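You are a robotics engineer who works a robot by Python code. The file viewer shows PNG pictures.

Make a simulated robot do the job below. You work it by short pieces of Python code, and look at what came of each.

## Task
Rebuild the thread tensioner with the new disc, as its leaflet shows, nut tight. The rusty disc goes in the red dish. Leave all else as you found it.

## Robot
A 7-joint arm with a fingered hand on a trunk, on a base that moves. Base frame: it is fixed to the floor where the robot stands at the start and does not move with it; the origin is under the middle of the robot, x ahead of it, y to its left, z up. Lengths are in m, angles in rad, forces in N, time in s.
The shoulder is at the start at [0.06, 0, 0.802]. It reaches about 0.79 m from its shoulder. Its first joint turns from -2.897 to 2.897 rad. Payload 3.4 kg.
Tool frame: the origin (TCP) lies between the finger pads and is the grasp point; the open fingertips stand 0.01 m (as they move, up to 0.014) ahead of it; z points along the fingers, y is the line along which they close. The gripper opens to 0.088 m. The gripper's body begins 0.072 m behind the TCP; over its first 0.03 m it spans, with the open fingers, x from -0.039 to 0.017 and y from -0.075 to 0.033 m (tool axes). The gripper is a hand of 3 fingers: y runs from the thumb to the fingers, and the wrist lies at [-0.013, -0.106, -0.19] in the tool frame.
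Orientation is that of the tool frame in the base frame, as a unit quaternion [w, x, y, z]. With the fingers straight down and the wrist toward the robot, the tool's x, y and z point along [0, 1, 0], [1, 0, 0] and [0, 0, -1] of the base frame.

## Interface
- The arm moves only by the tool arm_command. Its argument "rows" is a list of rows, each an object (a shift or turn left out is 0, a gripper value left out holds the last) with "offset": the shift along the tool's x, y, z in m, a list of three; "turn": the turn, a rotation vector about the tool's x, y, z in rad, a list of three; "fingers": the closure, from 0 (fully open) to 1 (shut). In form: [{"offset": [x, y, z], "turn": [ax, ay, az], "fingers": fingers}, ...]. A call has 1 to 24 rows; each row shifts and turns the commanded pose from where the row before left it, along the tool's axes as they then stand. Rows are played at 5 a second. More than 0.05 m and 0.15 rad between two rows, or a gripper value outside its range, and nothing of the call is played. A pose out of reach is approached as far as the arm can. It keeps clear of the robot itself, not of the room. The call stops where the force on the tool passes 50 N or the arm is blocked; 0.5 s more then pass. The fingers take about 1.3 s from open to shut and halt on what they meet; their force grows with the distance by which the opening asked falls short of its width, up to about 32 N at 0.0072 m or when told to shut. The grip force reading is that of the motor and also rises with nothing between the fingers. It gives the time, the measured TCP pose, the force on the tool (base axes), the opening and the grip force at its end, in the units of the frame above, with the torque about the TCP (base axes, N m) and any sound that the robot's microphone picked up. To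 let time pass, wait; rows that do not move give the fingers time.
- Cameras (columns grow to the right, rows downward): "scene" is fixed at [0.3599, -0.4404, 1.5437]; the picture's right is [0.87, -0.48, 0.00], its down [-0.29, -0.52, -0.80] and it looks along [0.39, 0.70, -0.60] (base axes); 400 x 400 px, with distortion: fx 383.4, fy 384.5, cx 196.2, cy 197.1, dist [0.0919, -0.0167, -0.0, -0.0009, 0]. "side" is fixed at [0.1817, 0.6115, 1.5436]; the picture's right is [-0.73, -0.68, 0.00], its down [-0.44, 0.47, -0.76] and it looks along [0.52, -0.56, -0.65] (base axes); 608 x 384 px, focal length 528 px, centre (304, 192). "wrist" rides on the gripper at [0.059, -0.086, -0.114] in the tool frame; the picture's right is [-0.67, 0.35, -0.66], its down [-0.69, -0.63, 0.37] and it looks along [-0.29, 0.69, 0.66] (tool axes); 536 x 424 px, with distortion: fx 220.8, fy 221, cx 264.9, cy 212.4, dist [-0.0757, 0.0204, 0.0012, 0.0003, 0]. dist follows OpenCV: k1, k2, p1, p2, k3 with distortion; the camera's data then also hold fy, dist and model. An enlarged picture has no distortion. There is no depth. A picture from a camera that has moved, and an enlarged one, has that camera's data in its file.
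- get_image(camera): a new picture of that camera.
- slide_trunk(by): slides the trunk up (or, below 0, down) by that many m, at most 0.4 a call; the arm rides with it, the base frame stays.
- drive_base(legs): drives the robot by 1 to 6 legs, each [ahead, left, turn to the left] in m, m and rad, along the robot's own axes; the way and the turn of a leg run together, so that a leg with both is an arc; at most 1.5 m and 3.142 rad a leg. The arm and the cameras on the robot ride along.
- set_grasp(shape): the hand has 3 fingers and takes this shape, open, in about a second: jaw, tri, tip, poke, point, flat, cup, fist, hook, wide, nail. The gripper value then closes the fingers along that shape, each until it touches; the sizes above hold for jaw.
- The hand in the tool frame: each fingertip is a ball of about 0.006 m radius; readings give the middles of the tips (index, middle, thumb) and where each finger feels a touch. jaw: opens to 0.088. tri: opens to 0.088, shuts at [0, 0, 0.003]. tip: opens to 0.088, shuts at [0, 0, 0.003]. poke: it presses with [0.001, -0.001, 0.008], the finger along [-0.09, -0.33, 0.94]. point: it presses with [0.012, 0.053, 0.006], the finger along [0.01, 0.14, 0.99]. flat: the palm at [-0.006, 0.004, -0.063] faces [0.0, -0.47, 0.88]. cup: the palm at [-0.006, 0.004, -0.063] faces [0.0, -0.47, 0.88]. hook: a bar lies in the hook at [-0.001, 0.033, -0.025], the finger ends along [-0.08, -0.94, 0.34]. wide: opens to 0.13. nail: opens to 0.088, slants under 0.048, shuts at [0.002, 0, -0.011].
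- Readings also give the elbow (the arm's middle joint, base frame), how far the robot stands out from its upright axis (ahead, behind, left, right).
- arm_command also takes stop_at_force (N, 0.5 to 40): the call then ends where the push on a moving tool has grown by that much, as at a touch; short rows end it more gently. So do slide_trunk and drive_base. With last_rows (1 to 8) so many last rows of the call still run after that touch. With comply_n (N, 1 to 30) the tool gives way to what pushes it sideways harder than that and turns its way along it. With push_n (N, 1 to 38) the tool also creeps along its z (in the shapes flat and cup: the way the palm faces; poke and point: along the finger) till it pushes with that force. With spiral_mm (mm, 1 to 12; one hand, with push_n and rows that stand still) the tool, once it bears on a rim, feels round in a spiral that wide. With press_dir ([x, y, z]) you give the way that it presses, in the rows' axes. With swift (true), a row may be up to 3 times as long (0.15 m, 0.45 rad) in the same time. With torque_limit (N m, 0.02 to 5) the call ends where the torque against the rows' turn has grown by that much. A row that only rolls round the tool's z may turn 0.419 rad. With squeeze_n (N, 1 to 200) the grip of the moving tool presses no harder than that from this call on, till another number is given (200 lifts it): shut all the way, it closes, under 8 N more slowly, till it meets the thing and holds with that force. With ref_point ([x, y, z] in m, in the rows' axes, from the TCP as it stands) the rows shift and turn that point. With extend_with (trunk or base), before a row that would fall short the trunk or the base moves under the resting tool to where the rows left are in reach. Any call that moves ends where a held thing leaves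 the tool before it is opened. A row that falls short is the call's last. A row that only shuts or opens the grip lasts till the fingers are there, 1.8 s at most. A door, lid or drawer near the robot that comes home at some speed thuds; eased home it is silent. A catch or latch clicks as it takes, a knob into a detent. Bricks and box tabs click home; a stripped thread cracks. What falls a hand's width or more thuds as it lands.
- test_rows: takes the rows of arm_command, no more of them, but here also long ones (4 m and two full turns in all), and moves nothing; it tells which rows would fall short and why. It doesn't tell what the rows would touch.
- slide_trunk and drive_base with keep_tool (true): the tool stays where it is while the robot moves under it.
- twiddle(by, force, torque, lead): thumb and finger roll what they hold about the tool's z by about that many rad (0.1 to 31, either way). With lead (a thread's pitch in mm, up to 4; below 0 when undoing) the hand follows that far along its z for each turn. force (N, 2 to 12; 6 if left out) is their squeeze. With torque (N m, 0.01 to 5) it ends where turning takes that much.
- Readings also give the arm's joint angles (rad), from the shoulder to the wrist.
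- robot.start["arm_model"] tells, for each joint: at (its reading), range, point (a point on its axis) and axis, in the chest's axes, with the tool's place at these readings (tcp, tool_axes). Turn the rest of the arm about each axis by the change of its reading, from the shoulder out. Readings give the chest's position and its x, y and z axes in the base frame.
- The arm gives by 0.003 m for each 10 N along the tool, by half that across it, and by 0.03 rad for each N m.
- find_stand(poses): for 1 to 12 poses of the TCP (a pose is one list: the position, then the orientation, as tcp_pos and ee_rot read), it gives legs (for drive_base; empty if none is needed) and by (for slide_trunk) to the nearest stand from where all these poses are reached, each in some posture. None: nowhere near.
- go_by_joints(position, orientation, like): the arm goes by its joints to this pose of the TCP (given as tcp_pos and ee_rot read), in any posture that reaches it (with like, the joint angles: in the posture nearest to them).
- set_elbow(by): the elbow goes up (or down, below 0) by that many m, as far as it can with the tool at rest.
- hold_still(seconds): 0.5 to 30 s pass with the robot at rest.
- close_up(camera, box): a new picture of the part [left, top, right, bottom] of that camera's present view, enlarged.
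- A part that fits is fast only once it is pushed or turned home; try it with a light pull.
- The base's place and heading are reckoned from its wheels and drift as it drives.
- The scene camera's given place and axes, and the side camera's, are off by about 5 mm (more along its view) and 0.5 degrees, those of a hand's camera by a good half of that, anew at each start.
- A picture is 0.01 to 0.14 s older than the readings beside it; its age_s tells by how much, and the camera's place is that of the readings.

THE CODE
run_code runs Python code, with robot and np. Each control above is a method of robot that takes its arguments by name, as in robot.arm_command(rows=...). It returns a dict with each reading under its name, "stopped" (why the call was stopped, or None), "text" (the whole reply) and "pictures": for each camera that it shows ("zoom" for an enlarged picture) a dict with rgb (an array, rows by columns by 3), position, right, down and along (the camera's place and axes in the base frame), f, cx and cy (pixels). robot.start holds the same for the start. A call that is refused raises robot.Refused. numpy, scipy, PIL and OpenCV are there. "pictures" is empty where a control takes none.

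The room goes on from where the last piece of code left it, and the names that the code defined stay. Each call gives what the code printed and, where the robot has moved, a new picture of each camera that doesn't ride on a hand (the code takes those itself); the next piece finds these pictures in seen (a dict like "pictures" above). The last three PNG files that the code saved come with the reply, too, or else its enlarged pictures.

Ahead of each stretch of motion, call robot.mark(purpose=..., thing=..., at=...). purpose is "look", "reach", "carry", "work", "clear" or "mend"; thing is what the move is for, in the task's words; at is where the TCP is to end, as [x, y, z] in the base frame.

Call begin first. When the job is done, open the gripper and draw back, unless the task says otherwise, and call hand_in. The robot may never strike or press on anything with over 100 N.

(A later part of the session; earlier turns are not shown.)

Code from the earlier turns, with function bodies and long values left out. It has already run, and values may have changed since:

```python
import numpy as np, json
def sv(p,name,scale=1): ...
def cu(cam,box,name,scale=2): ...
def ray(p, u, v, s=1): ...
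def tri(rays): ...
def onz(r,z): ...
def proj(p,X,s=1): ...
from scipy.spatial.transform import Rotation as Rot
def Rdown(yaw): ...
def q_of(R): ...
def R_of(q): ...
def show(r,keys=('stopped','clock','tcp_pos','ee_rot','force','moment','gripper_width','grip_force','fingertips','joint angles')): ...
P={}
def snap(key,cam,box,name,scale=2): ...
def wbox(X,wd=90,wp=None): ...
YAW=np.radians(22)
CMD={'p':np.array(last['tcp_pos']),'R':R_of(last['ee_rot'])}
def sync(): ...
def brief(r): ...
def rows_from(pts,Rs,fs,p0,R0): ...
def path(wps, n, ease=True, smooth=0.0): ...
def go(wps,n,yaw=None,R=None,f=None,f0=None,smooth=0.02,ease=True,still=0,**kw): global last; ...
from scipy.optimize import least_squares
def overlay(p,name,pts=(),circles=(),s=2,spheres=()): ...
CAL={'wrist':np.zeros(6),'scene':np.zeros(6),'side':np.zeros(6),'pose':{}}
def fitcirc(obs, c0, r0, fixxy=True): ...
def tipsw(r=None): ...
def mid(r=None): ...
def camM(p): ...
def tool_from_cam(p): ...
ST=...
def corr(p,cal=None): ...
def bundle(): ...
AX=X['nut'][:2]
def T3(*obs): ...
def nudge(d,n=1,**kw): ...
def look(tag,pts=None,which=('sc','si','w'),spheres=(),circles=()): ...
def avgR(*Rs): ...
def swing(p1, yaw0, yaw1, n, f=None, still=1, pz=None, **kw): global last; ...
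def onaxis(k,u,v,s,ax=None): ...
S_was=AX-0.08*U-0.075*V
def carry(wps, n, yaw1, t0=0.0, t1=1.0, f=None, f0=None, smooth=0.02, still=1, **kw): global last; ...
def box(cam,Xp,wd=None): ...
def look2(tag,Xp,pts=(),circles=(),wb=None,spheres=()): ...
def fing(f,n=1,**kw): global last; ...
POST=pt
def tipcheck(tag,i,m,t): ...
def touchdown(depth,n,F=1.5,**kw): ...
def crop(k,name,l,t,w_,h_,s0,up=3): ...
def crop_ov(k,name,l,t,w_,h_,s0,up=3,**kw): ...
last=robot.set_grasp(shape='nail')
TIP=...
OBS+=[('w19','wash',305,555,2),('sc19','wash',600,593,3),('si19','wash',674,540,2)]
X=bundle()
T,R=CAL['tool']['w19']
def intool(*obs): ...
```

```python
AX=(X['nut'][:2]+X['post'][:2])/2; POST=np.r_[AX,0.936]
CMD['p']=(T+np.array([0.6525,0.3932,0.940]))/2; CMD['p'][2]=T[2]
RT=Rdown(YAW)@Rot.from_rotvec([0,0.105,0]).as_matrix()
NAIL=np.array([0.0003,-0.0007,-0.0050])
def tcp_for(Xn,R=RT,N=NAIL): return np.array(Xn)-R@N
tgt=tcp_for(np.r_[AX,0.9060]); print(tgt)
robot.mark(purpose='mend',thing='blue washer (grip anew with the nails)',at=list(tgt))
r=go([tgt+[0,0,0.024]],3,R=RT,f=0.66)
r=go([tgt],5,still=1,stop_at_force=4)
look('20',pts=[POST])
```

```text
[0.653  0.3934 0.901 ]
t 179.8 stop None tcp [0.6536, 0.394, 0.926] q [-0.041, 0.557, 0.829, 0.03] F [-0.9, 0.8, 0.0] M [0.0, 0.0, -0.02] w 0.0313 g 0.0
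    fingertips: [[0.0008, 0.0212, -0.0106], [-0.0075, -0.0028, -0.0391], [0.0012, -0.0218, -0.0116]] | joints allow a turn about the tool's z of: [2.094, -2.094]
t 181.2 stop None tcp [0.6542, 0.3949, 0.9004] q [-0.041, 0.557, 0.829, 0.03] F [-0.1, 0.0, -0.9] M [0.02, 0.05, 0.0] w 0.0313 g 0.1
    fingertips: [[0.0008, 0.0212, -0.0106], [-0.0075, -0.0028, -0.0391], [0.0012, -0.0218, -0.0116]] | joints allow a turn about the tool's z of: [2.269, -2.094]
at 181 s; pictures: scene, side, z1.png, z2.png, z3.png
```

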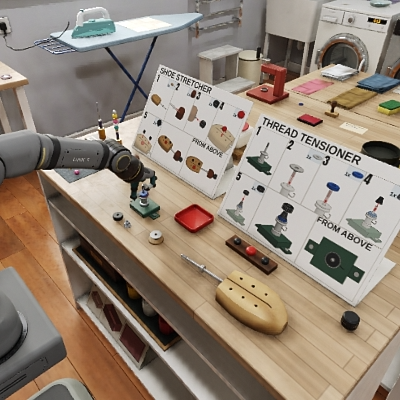

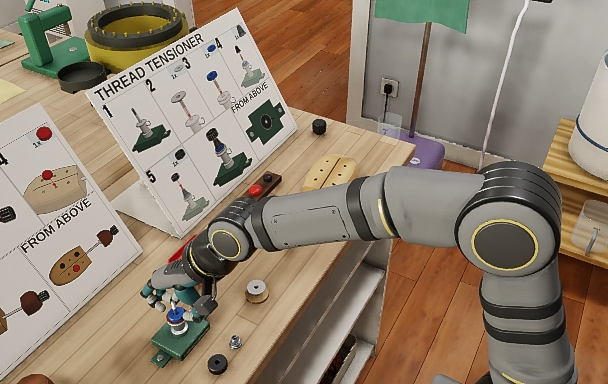

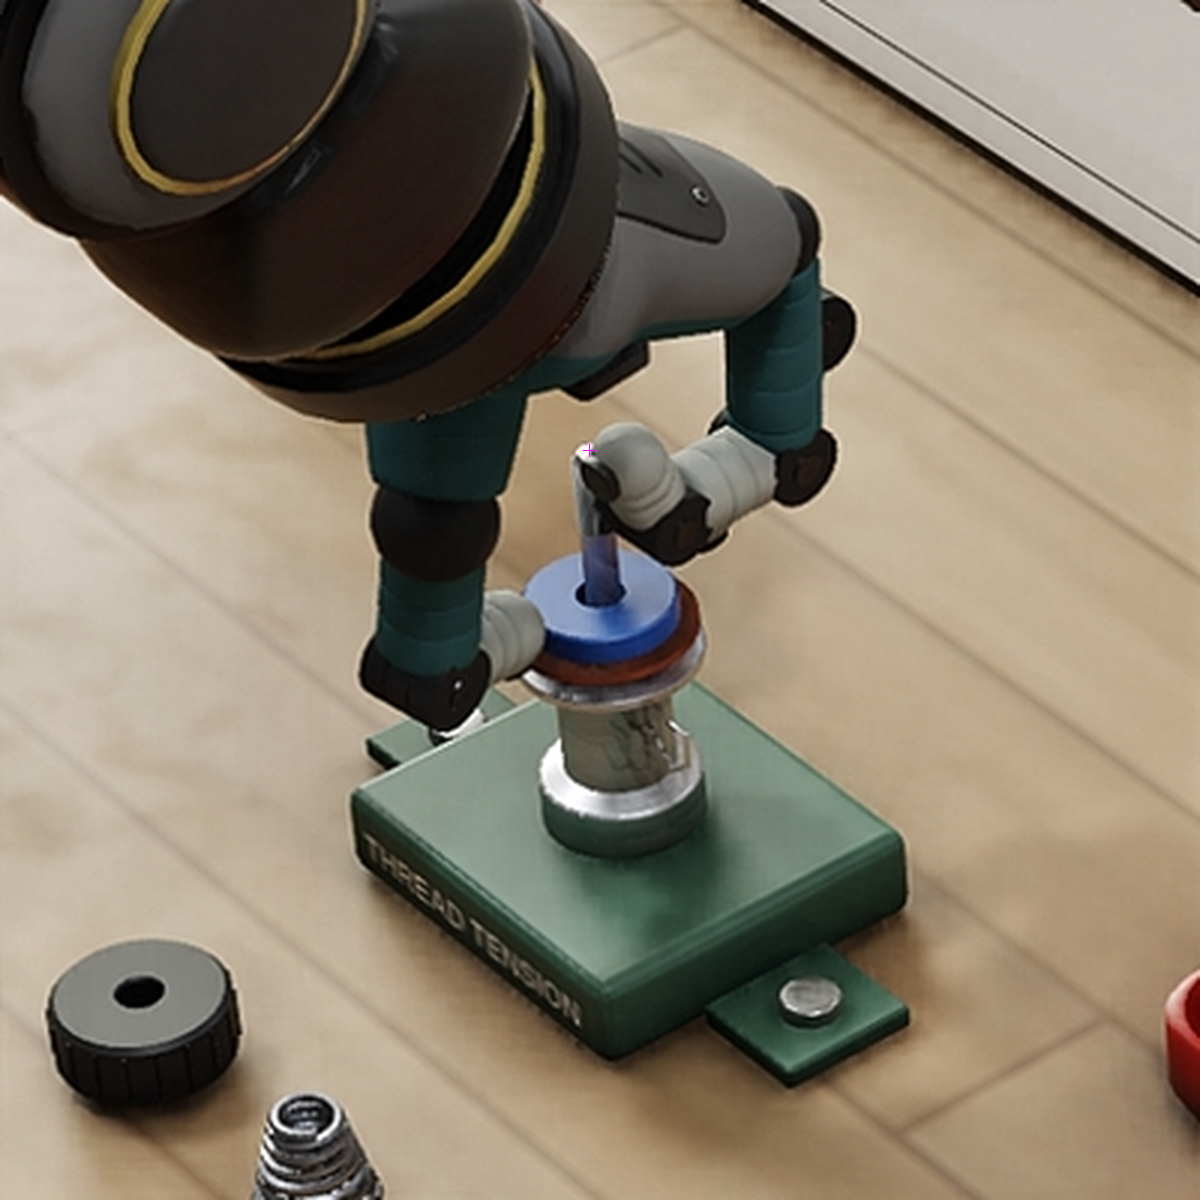

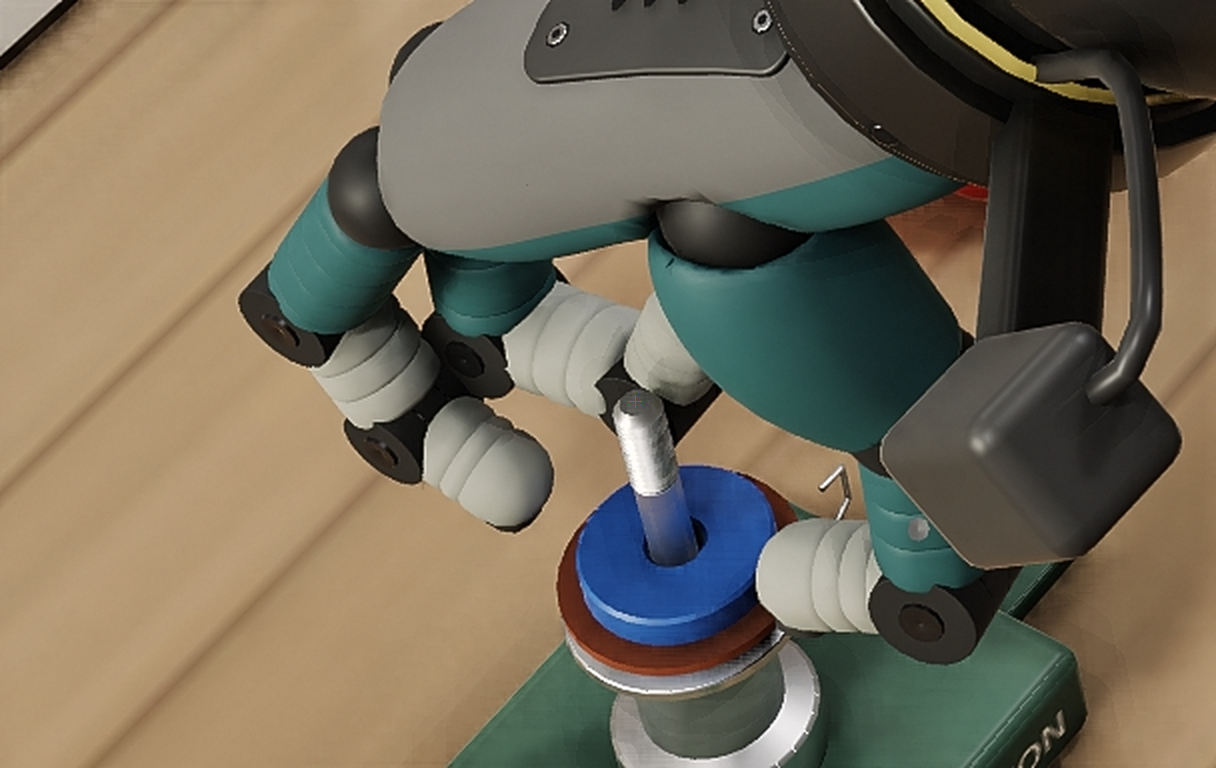

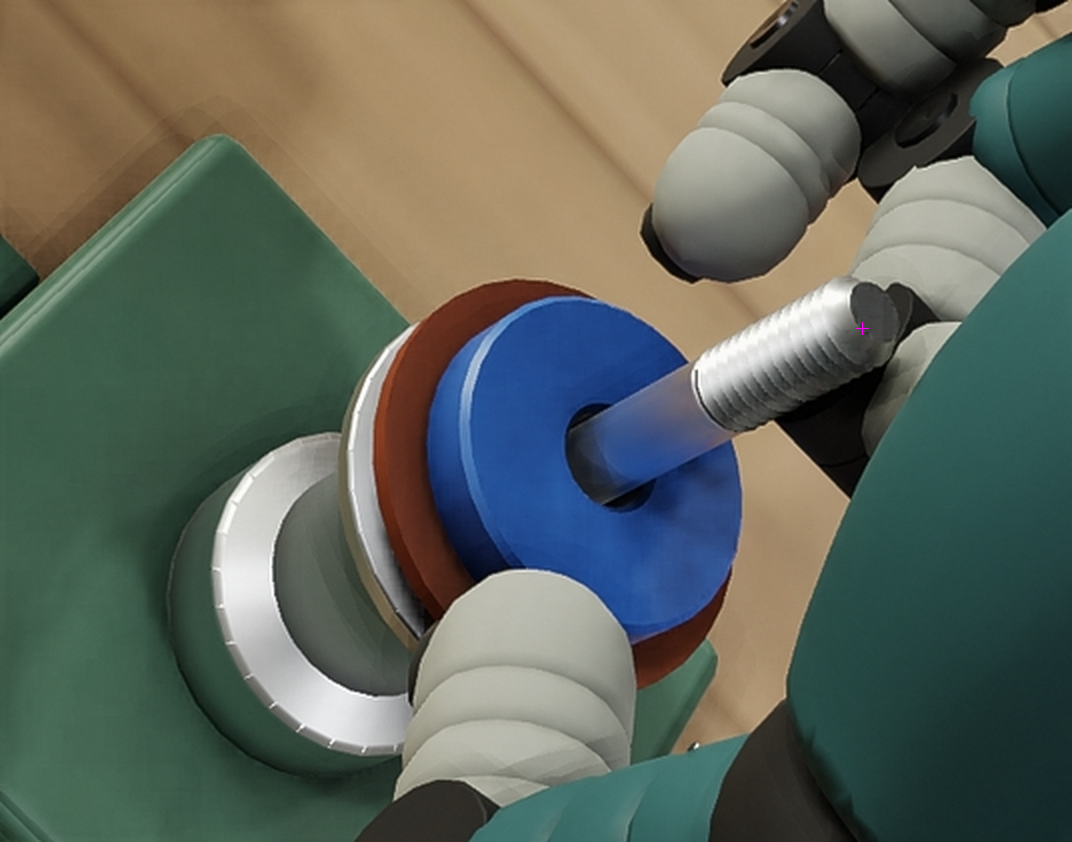

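```python
def locate(wk,wobs,tips=(),verbose=True):
    # true tool pose from known points in the hand camera and fingertips in the fixed cameras
    Tc,Rc=tool_from_cam(P[wk]); Rm=avgR(Rc,R_of(last['ee_rot']),CMD['R']); T0=(Tc+np.array(last['tcp_pos']))/2; ftp=np.array(last['fingertips'])
    P[wk]['pose']=wk
    def res(x):
        T=T0+x[:3]; R=Rot.from_rotvec(x[3:6]).as_matrix()@Rm; cal=dict(CAL,tool={wk:(T,R)}); r=[]
        c=corr(P[wk],cal); dt=x[6:].reshape(3,3)
        for Xk,u,v in wobs: r+=list((proj(c,Xk,2)-[u,v])/3)
        for k,i,u,v,s in tips: r+=list((proj(corr(P[k],cal),T+R@(ftp[i]+dt[i]),s)-[u,v])/3)
        return np.r_[r,x[:3]/0.001,x[3:6]/0.002,x[6:]/0.0006]
    s=least_squares(res,np.zeros(15),x_scale=0.001); x=s.x
    T=T0+x[:3]; R=Rot.from_rotvec(x[3:6]).as_matrix()@Rm; CAL['tool'][wk]=(T,R)
    tp=[T+R@(ftp[i]+x[6:].reshape(3,3)[i]) for i in range(3)]
    if verbose:
        print('true tcp',T,'cmd',CMD['p'],'diff',np.round(1000*(T-CMD['p']),1),'cost',round(s.cost,1))
        for i in range(3): print('  tip',i,tp[i],'rel axis',np.round(1000*(Rdown(YAW).T@(tp[i]-np.r_[AX,tp[i][2]]))[:2],1))
    return T,R,tp
T,R,tp=locate('w20',[(POST,873,313),(X['wash'],611,458)],[('sc20',2,507,628,3),('si20',2,808,571,2),('si20',0,505,477,2),('w20',0,730,205,2),('w20',2,526,679,2),('sc20',1,633,460,3)])
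print(T+R@NAIL)
```

```text
true tcp [0.6535 0.395  0.9007] cmd [0.653  0.3934 0.901 ] diff [ 0.6  1.6 -0.3] cost 6.2
  tip 0 [0.6735 0.4024 0.9119] rel axis [ 0.9 23.1]
  tip 1 [0.6555 0.3833 0.939 ] rel axis [-10.1  -0.8]
  tip 2 [0.6335 0.3858 0.9129] rel axis [  0.5 -20.2]
[0.653  0.3945 0.9057]
at 181 s; pictures: none, as the robot has not moved
```

```python
CMD['p']=T.copy()
r=go([T+[-0.0008,-0.0016,0.0002]],1,f=0.70,squeeze_n=5)
r=fing(1.0,2,squeeze_n=5)
look('21',pts=[POST])
```

```text
t 182.0 stop None tcp [0.6528, 0.3931, 0.8998] q [-0.041, 0.557, 0.829, 0.03] F [0.2, -0.2, -1.1] M [-0.02, -0.01, 0.03] w 0.0279 g 0.0
    fingertips: [[0.001, 0.02, -0.0105], [-0.0079, -0.0026, -0.0394], [0.0012, -0.0202, -0.0124]] | joints allow a turn about the tool's z of: [2.269, -2.094]
t 183.2 stop None tcp [0.6535, 0.3936, 0.9004] q [-0.041, 0.557, 0.829, 0.03] F [-0.5, 0.6, 3.0] M [0.03, -0.02, 0.01] w 0.0188 g 3.2
    mean force: [0.15, -0.07, 0.97] | fingertips: [[0.0025, 0.0154, -0.0103], [-0.0061, -0.0029, -0.0441], [0.001, -0.017, -0.0105]] | touch: [[0.0024, 0.011, -0.0061], -, [0.0001, -0.0117, -0.0059]] | joints allow a turn about the tool's z of: [2.269, -2.094]
at 183 s; pictures: scene, side, z1.png, z2.png, z3.png
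```

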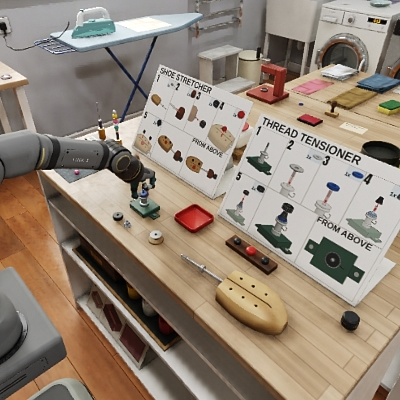

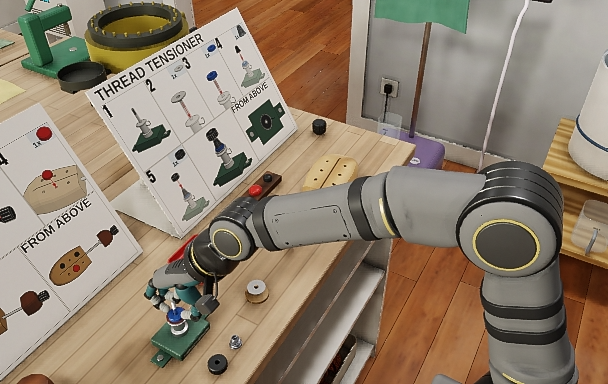

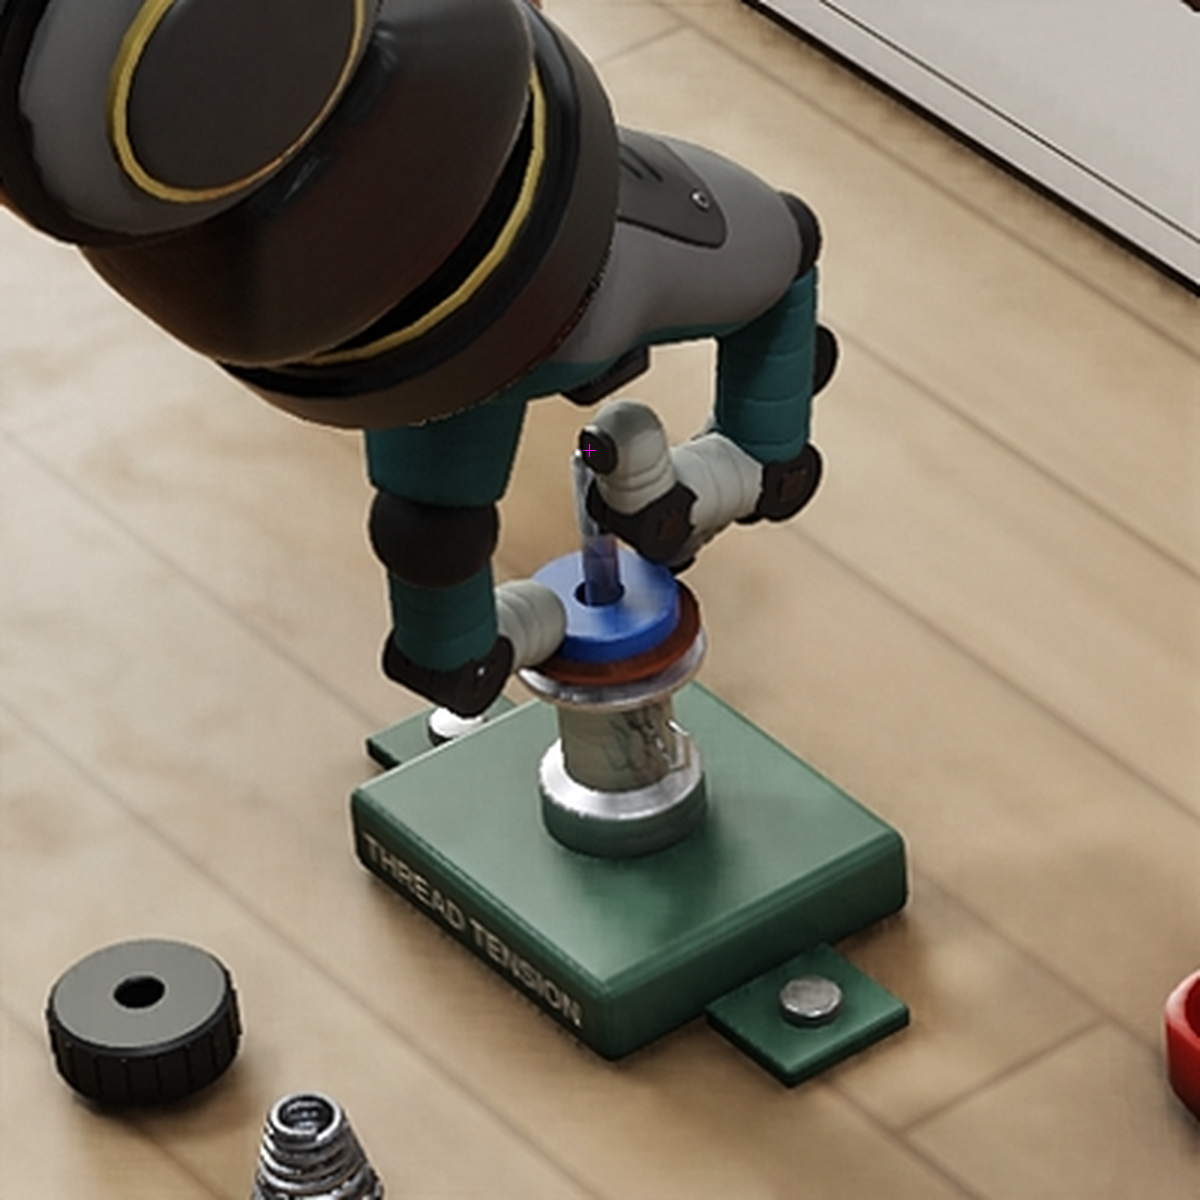

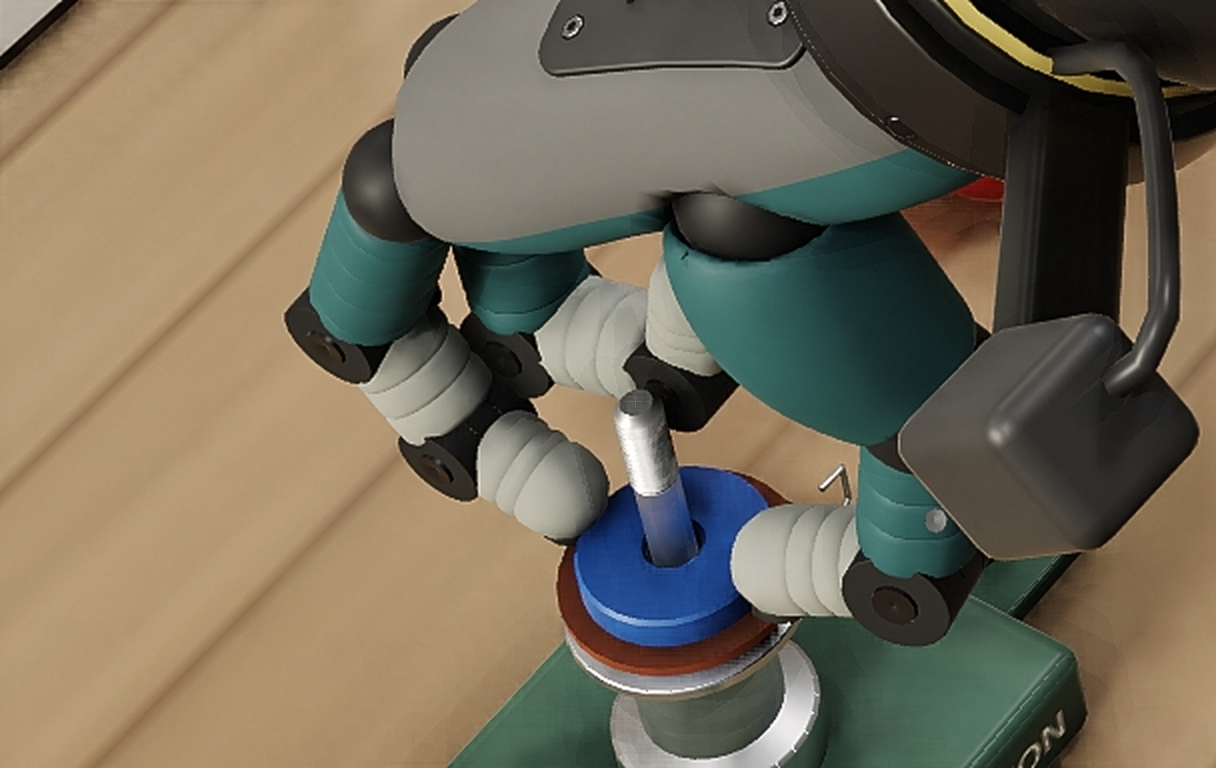

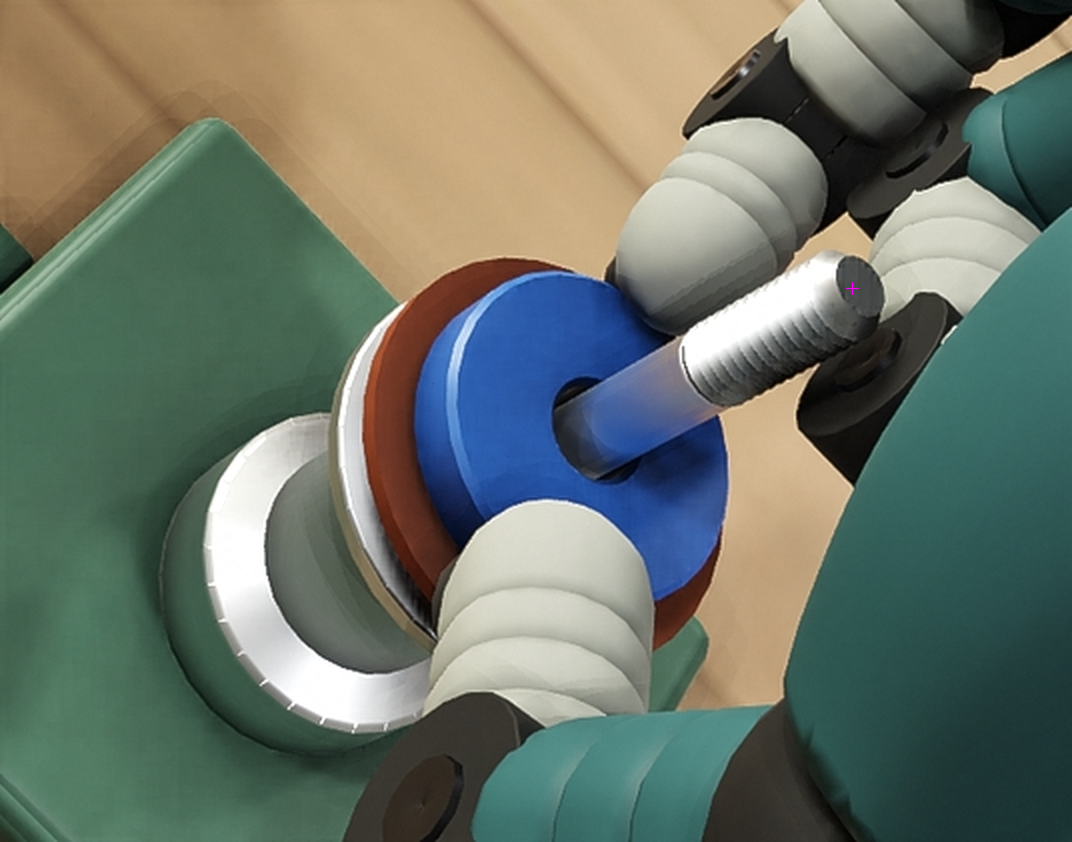

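```python
robot.mark(purpose='carry',thing='blue washer (set aside on the table)',at=[*S_was,0.848])
r=nudge([0,0,0.008],3)
look('22',pts=[POST])
```

```text
t 184.2 stop None tcp [0.6532, 0.3931, 0.9081] q [-0.041, 0.557, 0.829, 0.031] F [1.3, -1.0, -0.4] M [0.01, -0.01, -0.01] w 0.018 g 2.7
    fingertips: [[0.0018, 0.014, -0.0103], [-0.0061, -0.0029, -0.0441], [0.0012, -0.0166, -0.0115]] | touch: [[0.0007, 0.0115, -0.0057], -, [-0.0003, -0.0118, -0.0063]] | joints allow a turn about the tool's z of: [2.269, -2.094]
at 184 s; pictures: scene, side, z1.png, z2.png, z3.png
```

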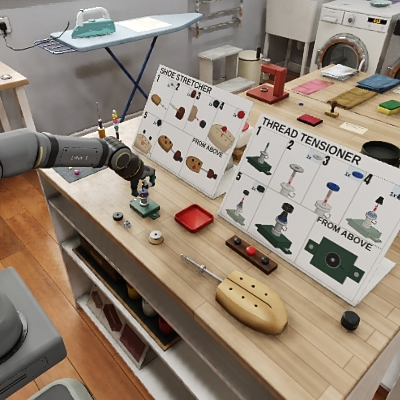

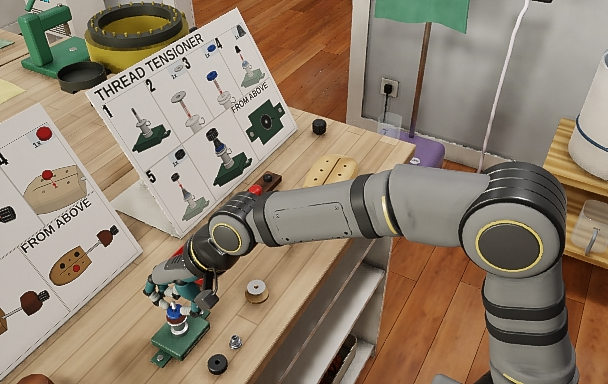

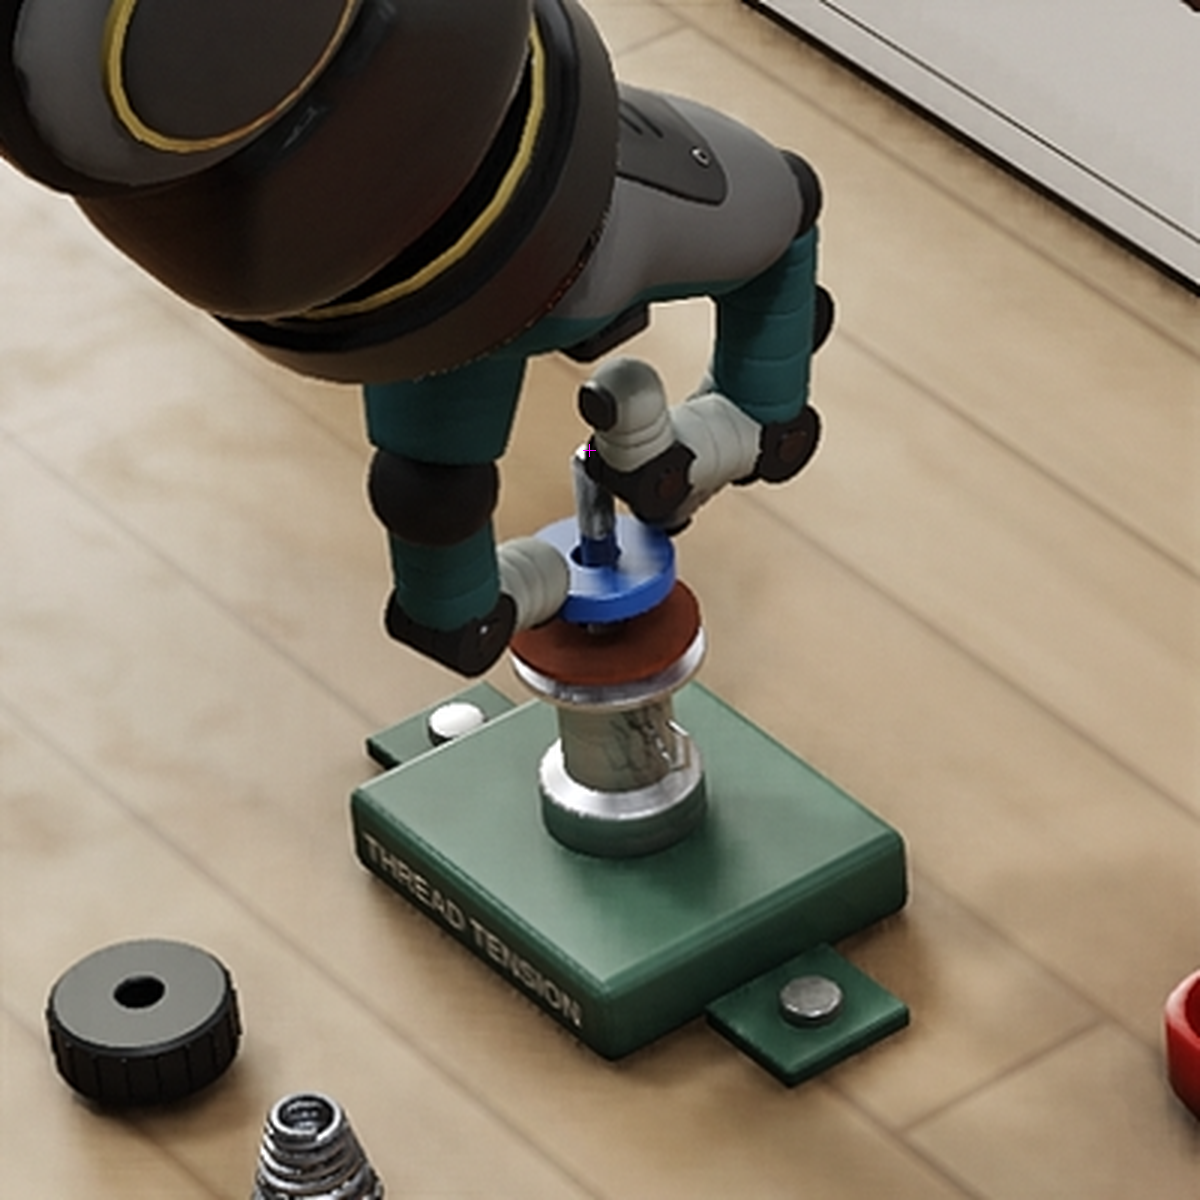

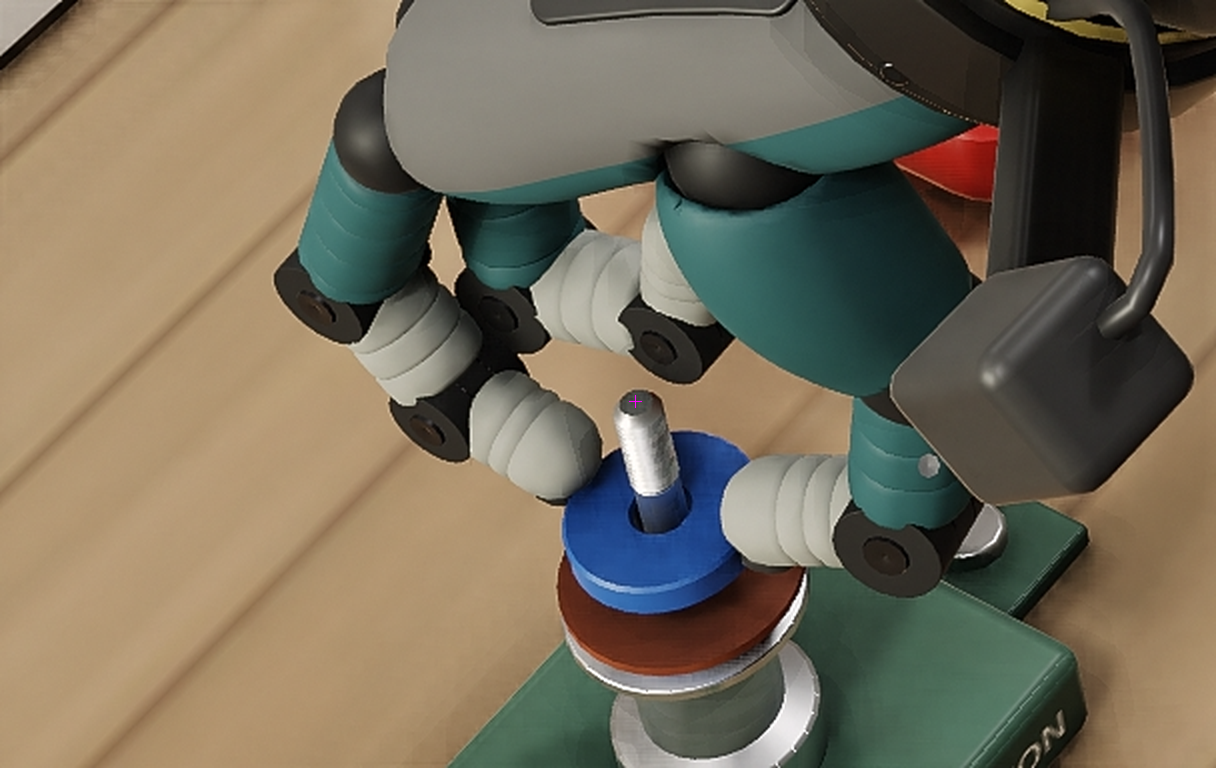

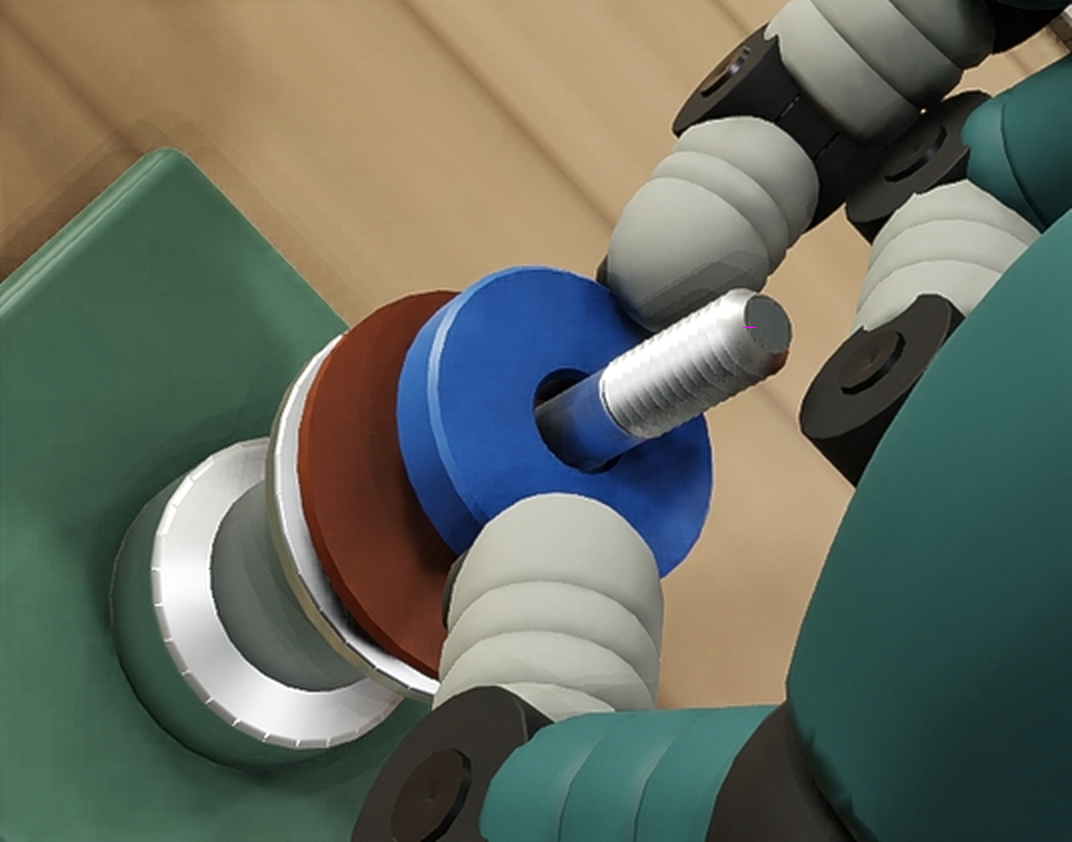

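```python
wc,e=T3(('sc22',595,555,3),('si22',660,507,2)); print(wc,e,1000*(wc[:2]-AX))
d=np.clip(AX-wc[:2],-0.001,0.001)
p0=CMD['p'].copy()
r=go([p0+np.r_[d,0.004],p0+np.r_[d,0.031]],7,smooth=0.002)
look('23',pts=[POST])
```

```text
[0.6519 0.3934 0.9163] [0.19 0.19] [-0.5095  0.462 ]
t 186.0 stop None tcp [0.6534, 0.3916, 0.9406] q [-0.04, 0.556, 0.829, 0.03] F [-0.3, -0.7, 0.6] M [0.02, -0.02, 0.0] w 0.0171 g 3.2
    fingertips: [[0.0018, 0.014, -0.0103], [-0.0061, -0.0029, -0.0441], [0.0014, -0.016, -0.0107]] | touch: [[0.0026, 0.0099, -0.0056], -, [0.0, -0.0116, -0.0055]] | joints allow a turn about the tool's z of: [2.094, -1.92]
at 186 s; pictures: scene, side, z1.png, z2.png, z3.png
```

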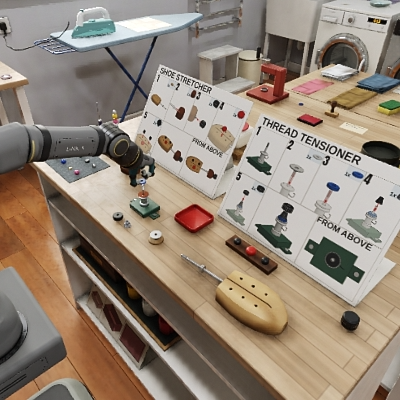

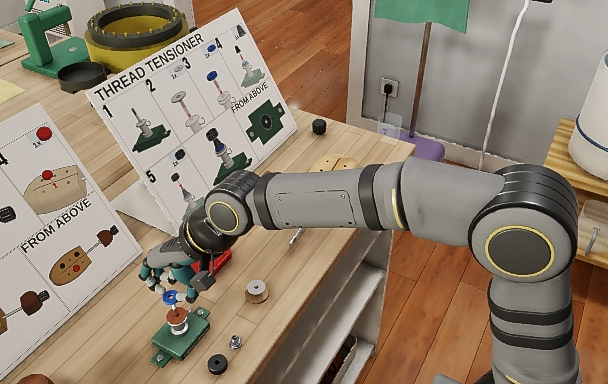

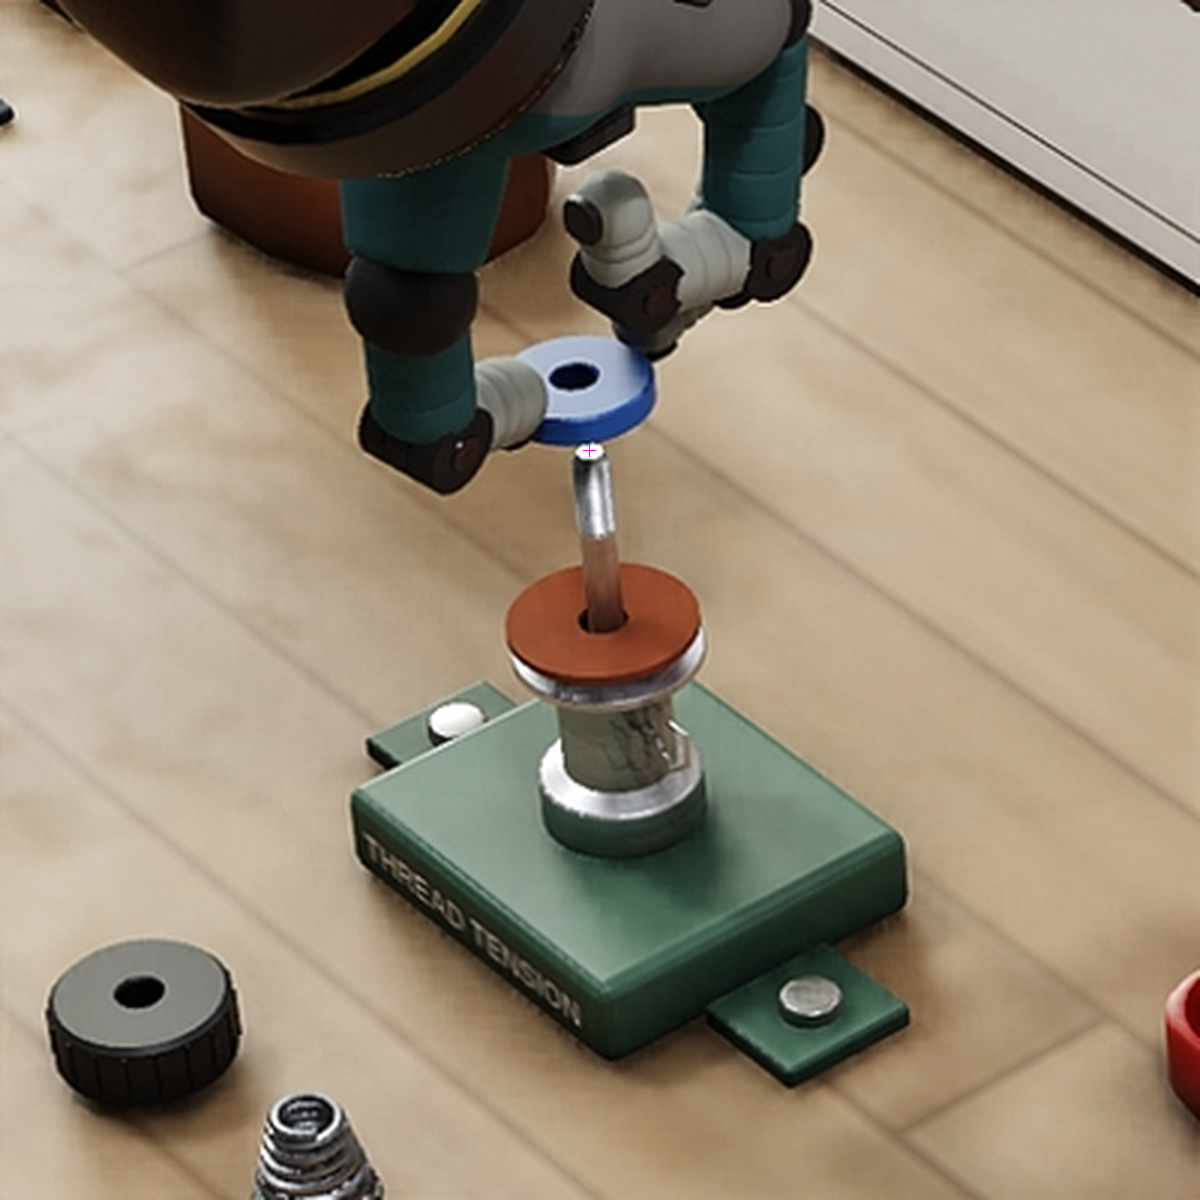

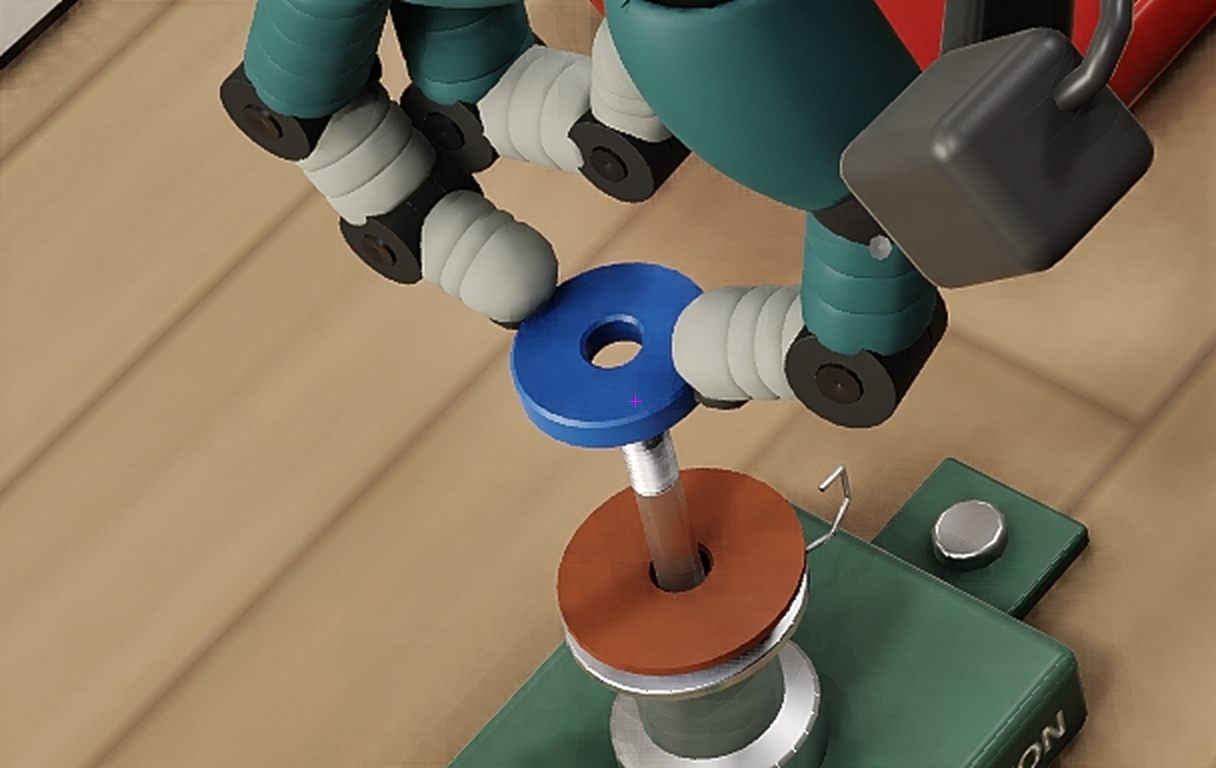

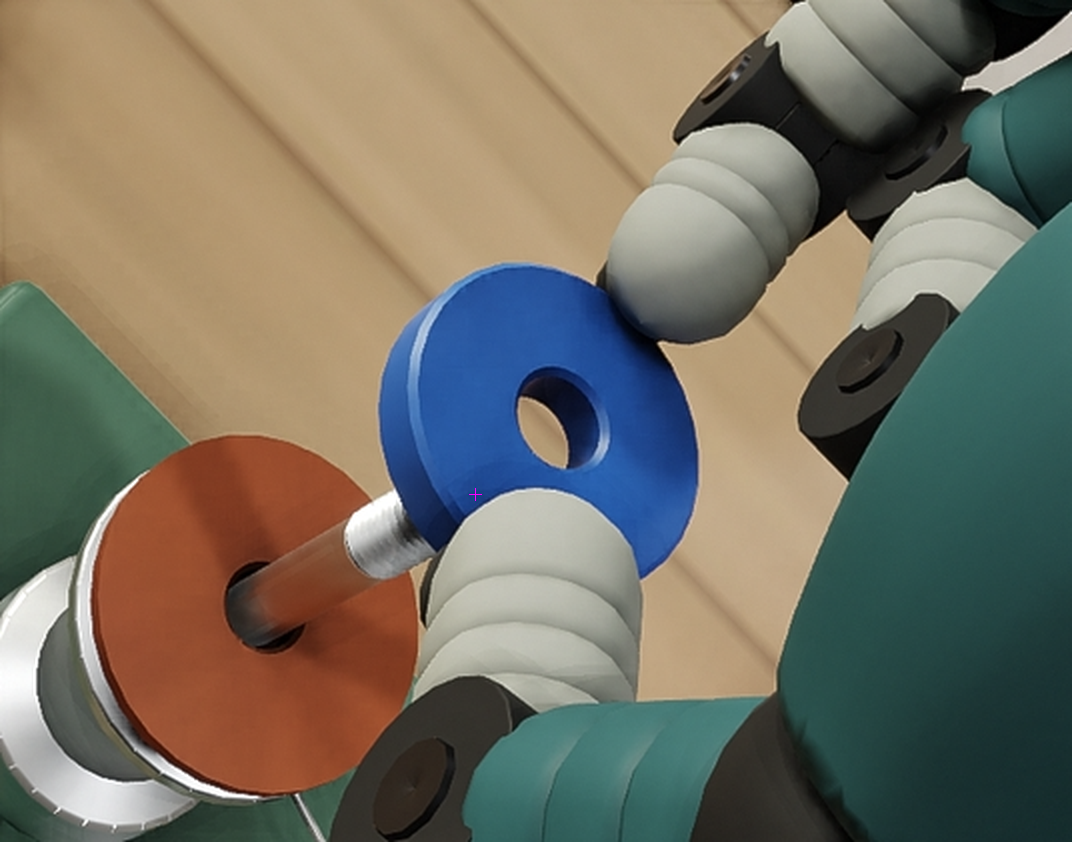

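```python
def fitdisc(obs,c0,rad,cobs=()):
    # circle of known radius with free centre and normal; obs on the rim, cobs at the centre
    def res(x):
        n=np.array([x[3],x[4],1.]); n/=np.linalg.norm(n); c=x[:3]; out=[]
        for k,u,v,s in obs:
            o,d=ray(corr(P[k]),u,v,s); q=o+d*((c-o)@n)/(d@n); out.append((np.linalg.norm(q-c)-rad)*1000)
        for k,u,v,s in cobs:
            o,d=ray(corr(P[k]),u,v,s); e=(c-o)-d*((c-o)@d); out+=list(e*1000)
        return np.array(out)
    s=least_squares(res,np.r_[c0,0,0],x_scale=[.001]*3+[.05]*2); n=np.array([s.x[3],s.x[4],1.]); n/=np.linalg.norm(n)
    return s.x[:3],n,np.round(s.fun[:len(obs)],2)
wc,e=T3(('sc23',574,375,3),('si23',613,341,2))
c,n,e=fitdisc([('sc23',654,372,3),('sc23',590,336,3),('sc23',570,419,3),('sc23',535,347,3),('sc23',625,407,3),('si23',512,360,2),('si23',635,263,2),('si23',585,422,2),('si23',560,289,2),('si23',650,410,2),('si23',690,281,2),('si23',535,407,2)],wc,0.0117,[('sc23',574,375,3),('si23',613,341,2)])
print(c,n,e,'n in tool xy',Rdown(YAW).T@n, 'offset',CMD['R'].T@(c-CMD['p']))
def level(n,R):
    ax=np.cross(n,[0,0,1.]); return Rot.from_rotvec(ax).as_matrix()@R
Rl=level(n,CMD['R']); off=CMD['R'].T@(c-CMD['p'])
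tgt=np.r_[S_was,0.851+0.005]-Rl@off; print(tgt,Rot.from_matrix(Rdown(YAW).T@Rl).as_rotvec())
p0=CMD['p'].copy()
r=go([np.r_[p0[:2]+0.3*(tgt-p0)[:2],0.945],np.r_[tgt[:2],0.935],tgt+[0,0,0.005]],12,R=Rl,smooth=0.03)
r=touchdown(0.008,4,1.8)
look2('24',[*S_was,0.865],pts=[[*S_was,0.851]])
```

```text
[0.6518 0.3941 0.9488] [0.0126 0.0464 0.9988] [ 0.06  0.21 -0.07 -0.31  0.16  0.13  0.07 -0.16 -0.33  0.15 -0.02  0.1 ] n in tool xy [ 0.0383  0.029  -0.9988] offset [ 0.0026 -0.0009 -0.0087]
[0.593  0.3012 0.847 ] [-0.029   0.1433 -0.0015]
t 189.6 stop None tcp [0.595, 0.3018, 0.8526] q [-0.05, 0.556, 0.828, 0.051] F [-0.6, -0.5, -0.2] M [-0.03, 0.01, 0.02] w 0.0179 g 3.3
    fingertips: [[0.0018, 0.014, -0.0103], [-0.0061, -0.0029, -0.0441], [0.002, -0.0159, -0.0119]] | touch: [[0.0001, 0.011, -0.0056], -, [0.0009, -0.012, -0.0048]] | joints allow a turn about the tool's z of: [0.0, -3.316]
t 191.1 stop stopped in row 4: the force on the tool changed by as much as was asked; the commanded pose now lies on the row's line, as far along as the tool got tcp [0.5933, 0.3012, 0.8474] q [-0.05, 0.556, 0.828, 0.051] F [-0.8, -0.2, -0.1] M [0.02, -0.01, 0.01] w 0.0179 g 3.3
    fingertips: [[0.0016, 0.0155, -0.0107], [-0.0061, -0.0029, -0.0441], [0.002, -0.0159, -0.0119]] | touch: [[0.0003, 0.0103, -0.0061], -, [0.0001, -0.0114, -0.0053]] | joints allow a turn about the tool's z of: [0.0, -3.316] | stopped in row 4: the force on the tool changed by as much as was asked; the commanded pose now lies on the row's line, as far along as the tool got
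at 191 s; pictures: scene, side, z1.png, z2.png, z3.png
```

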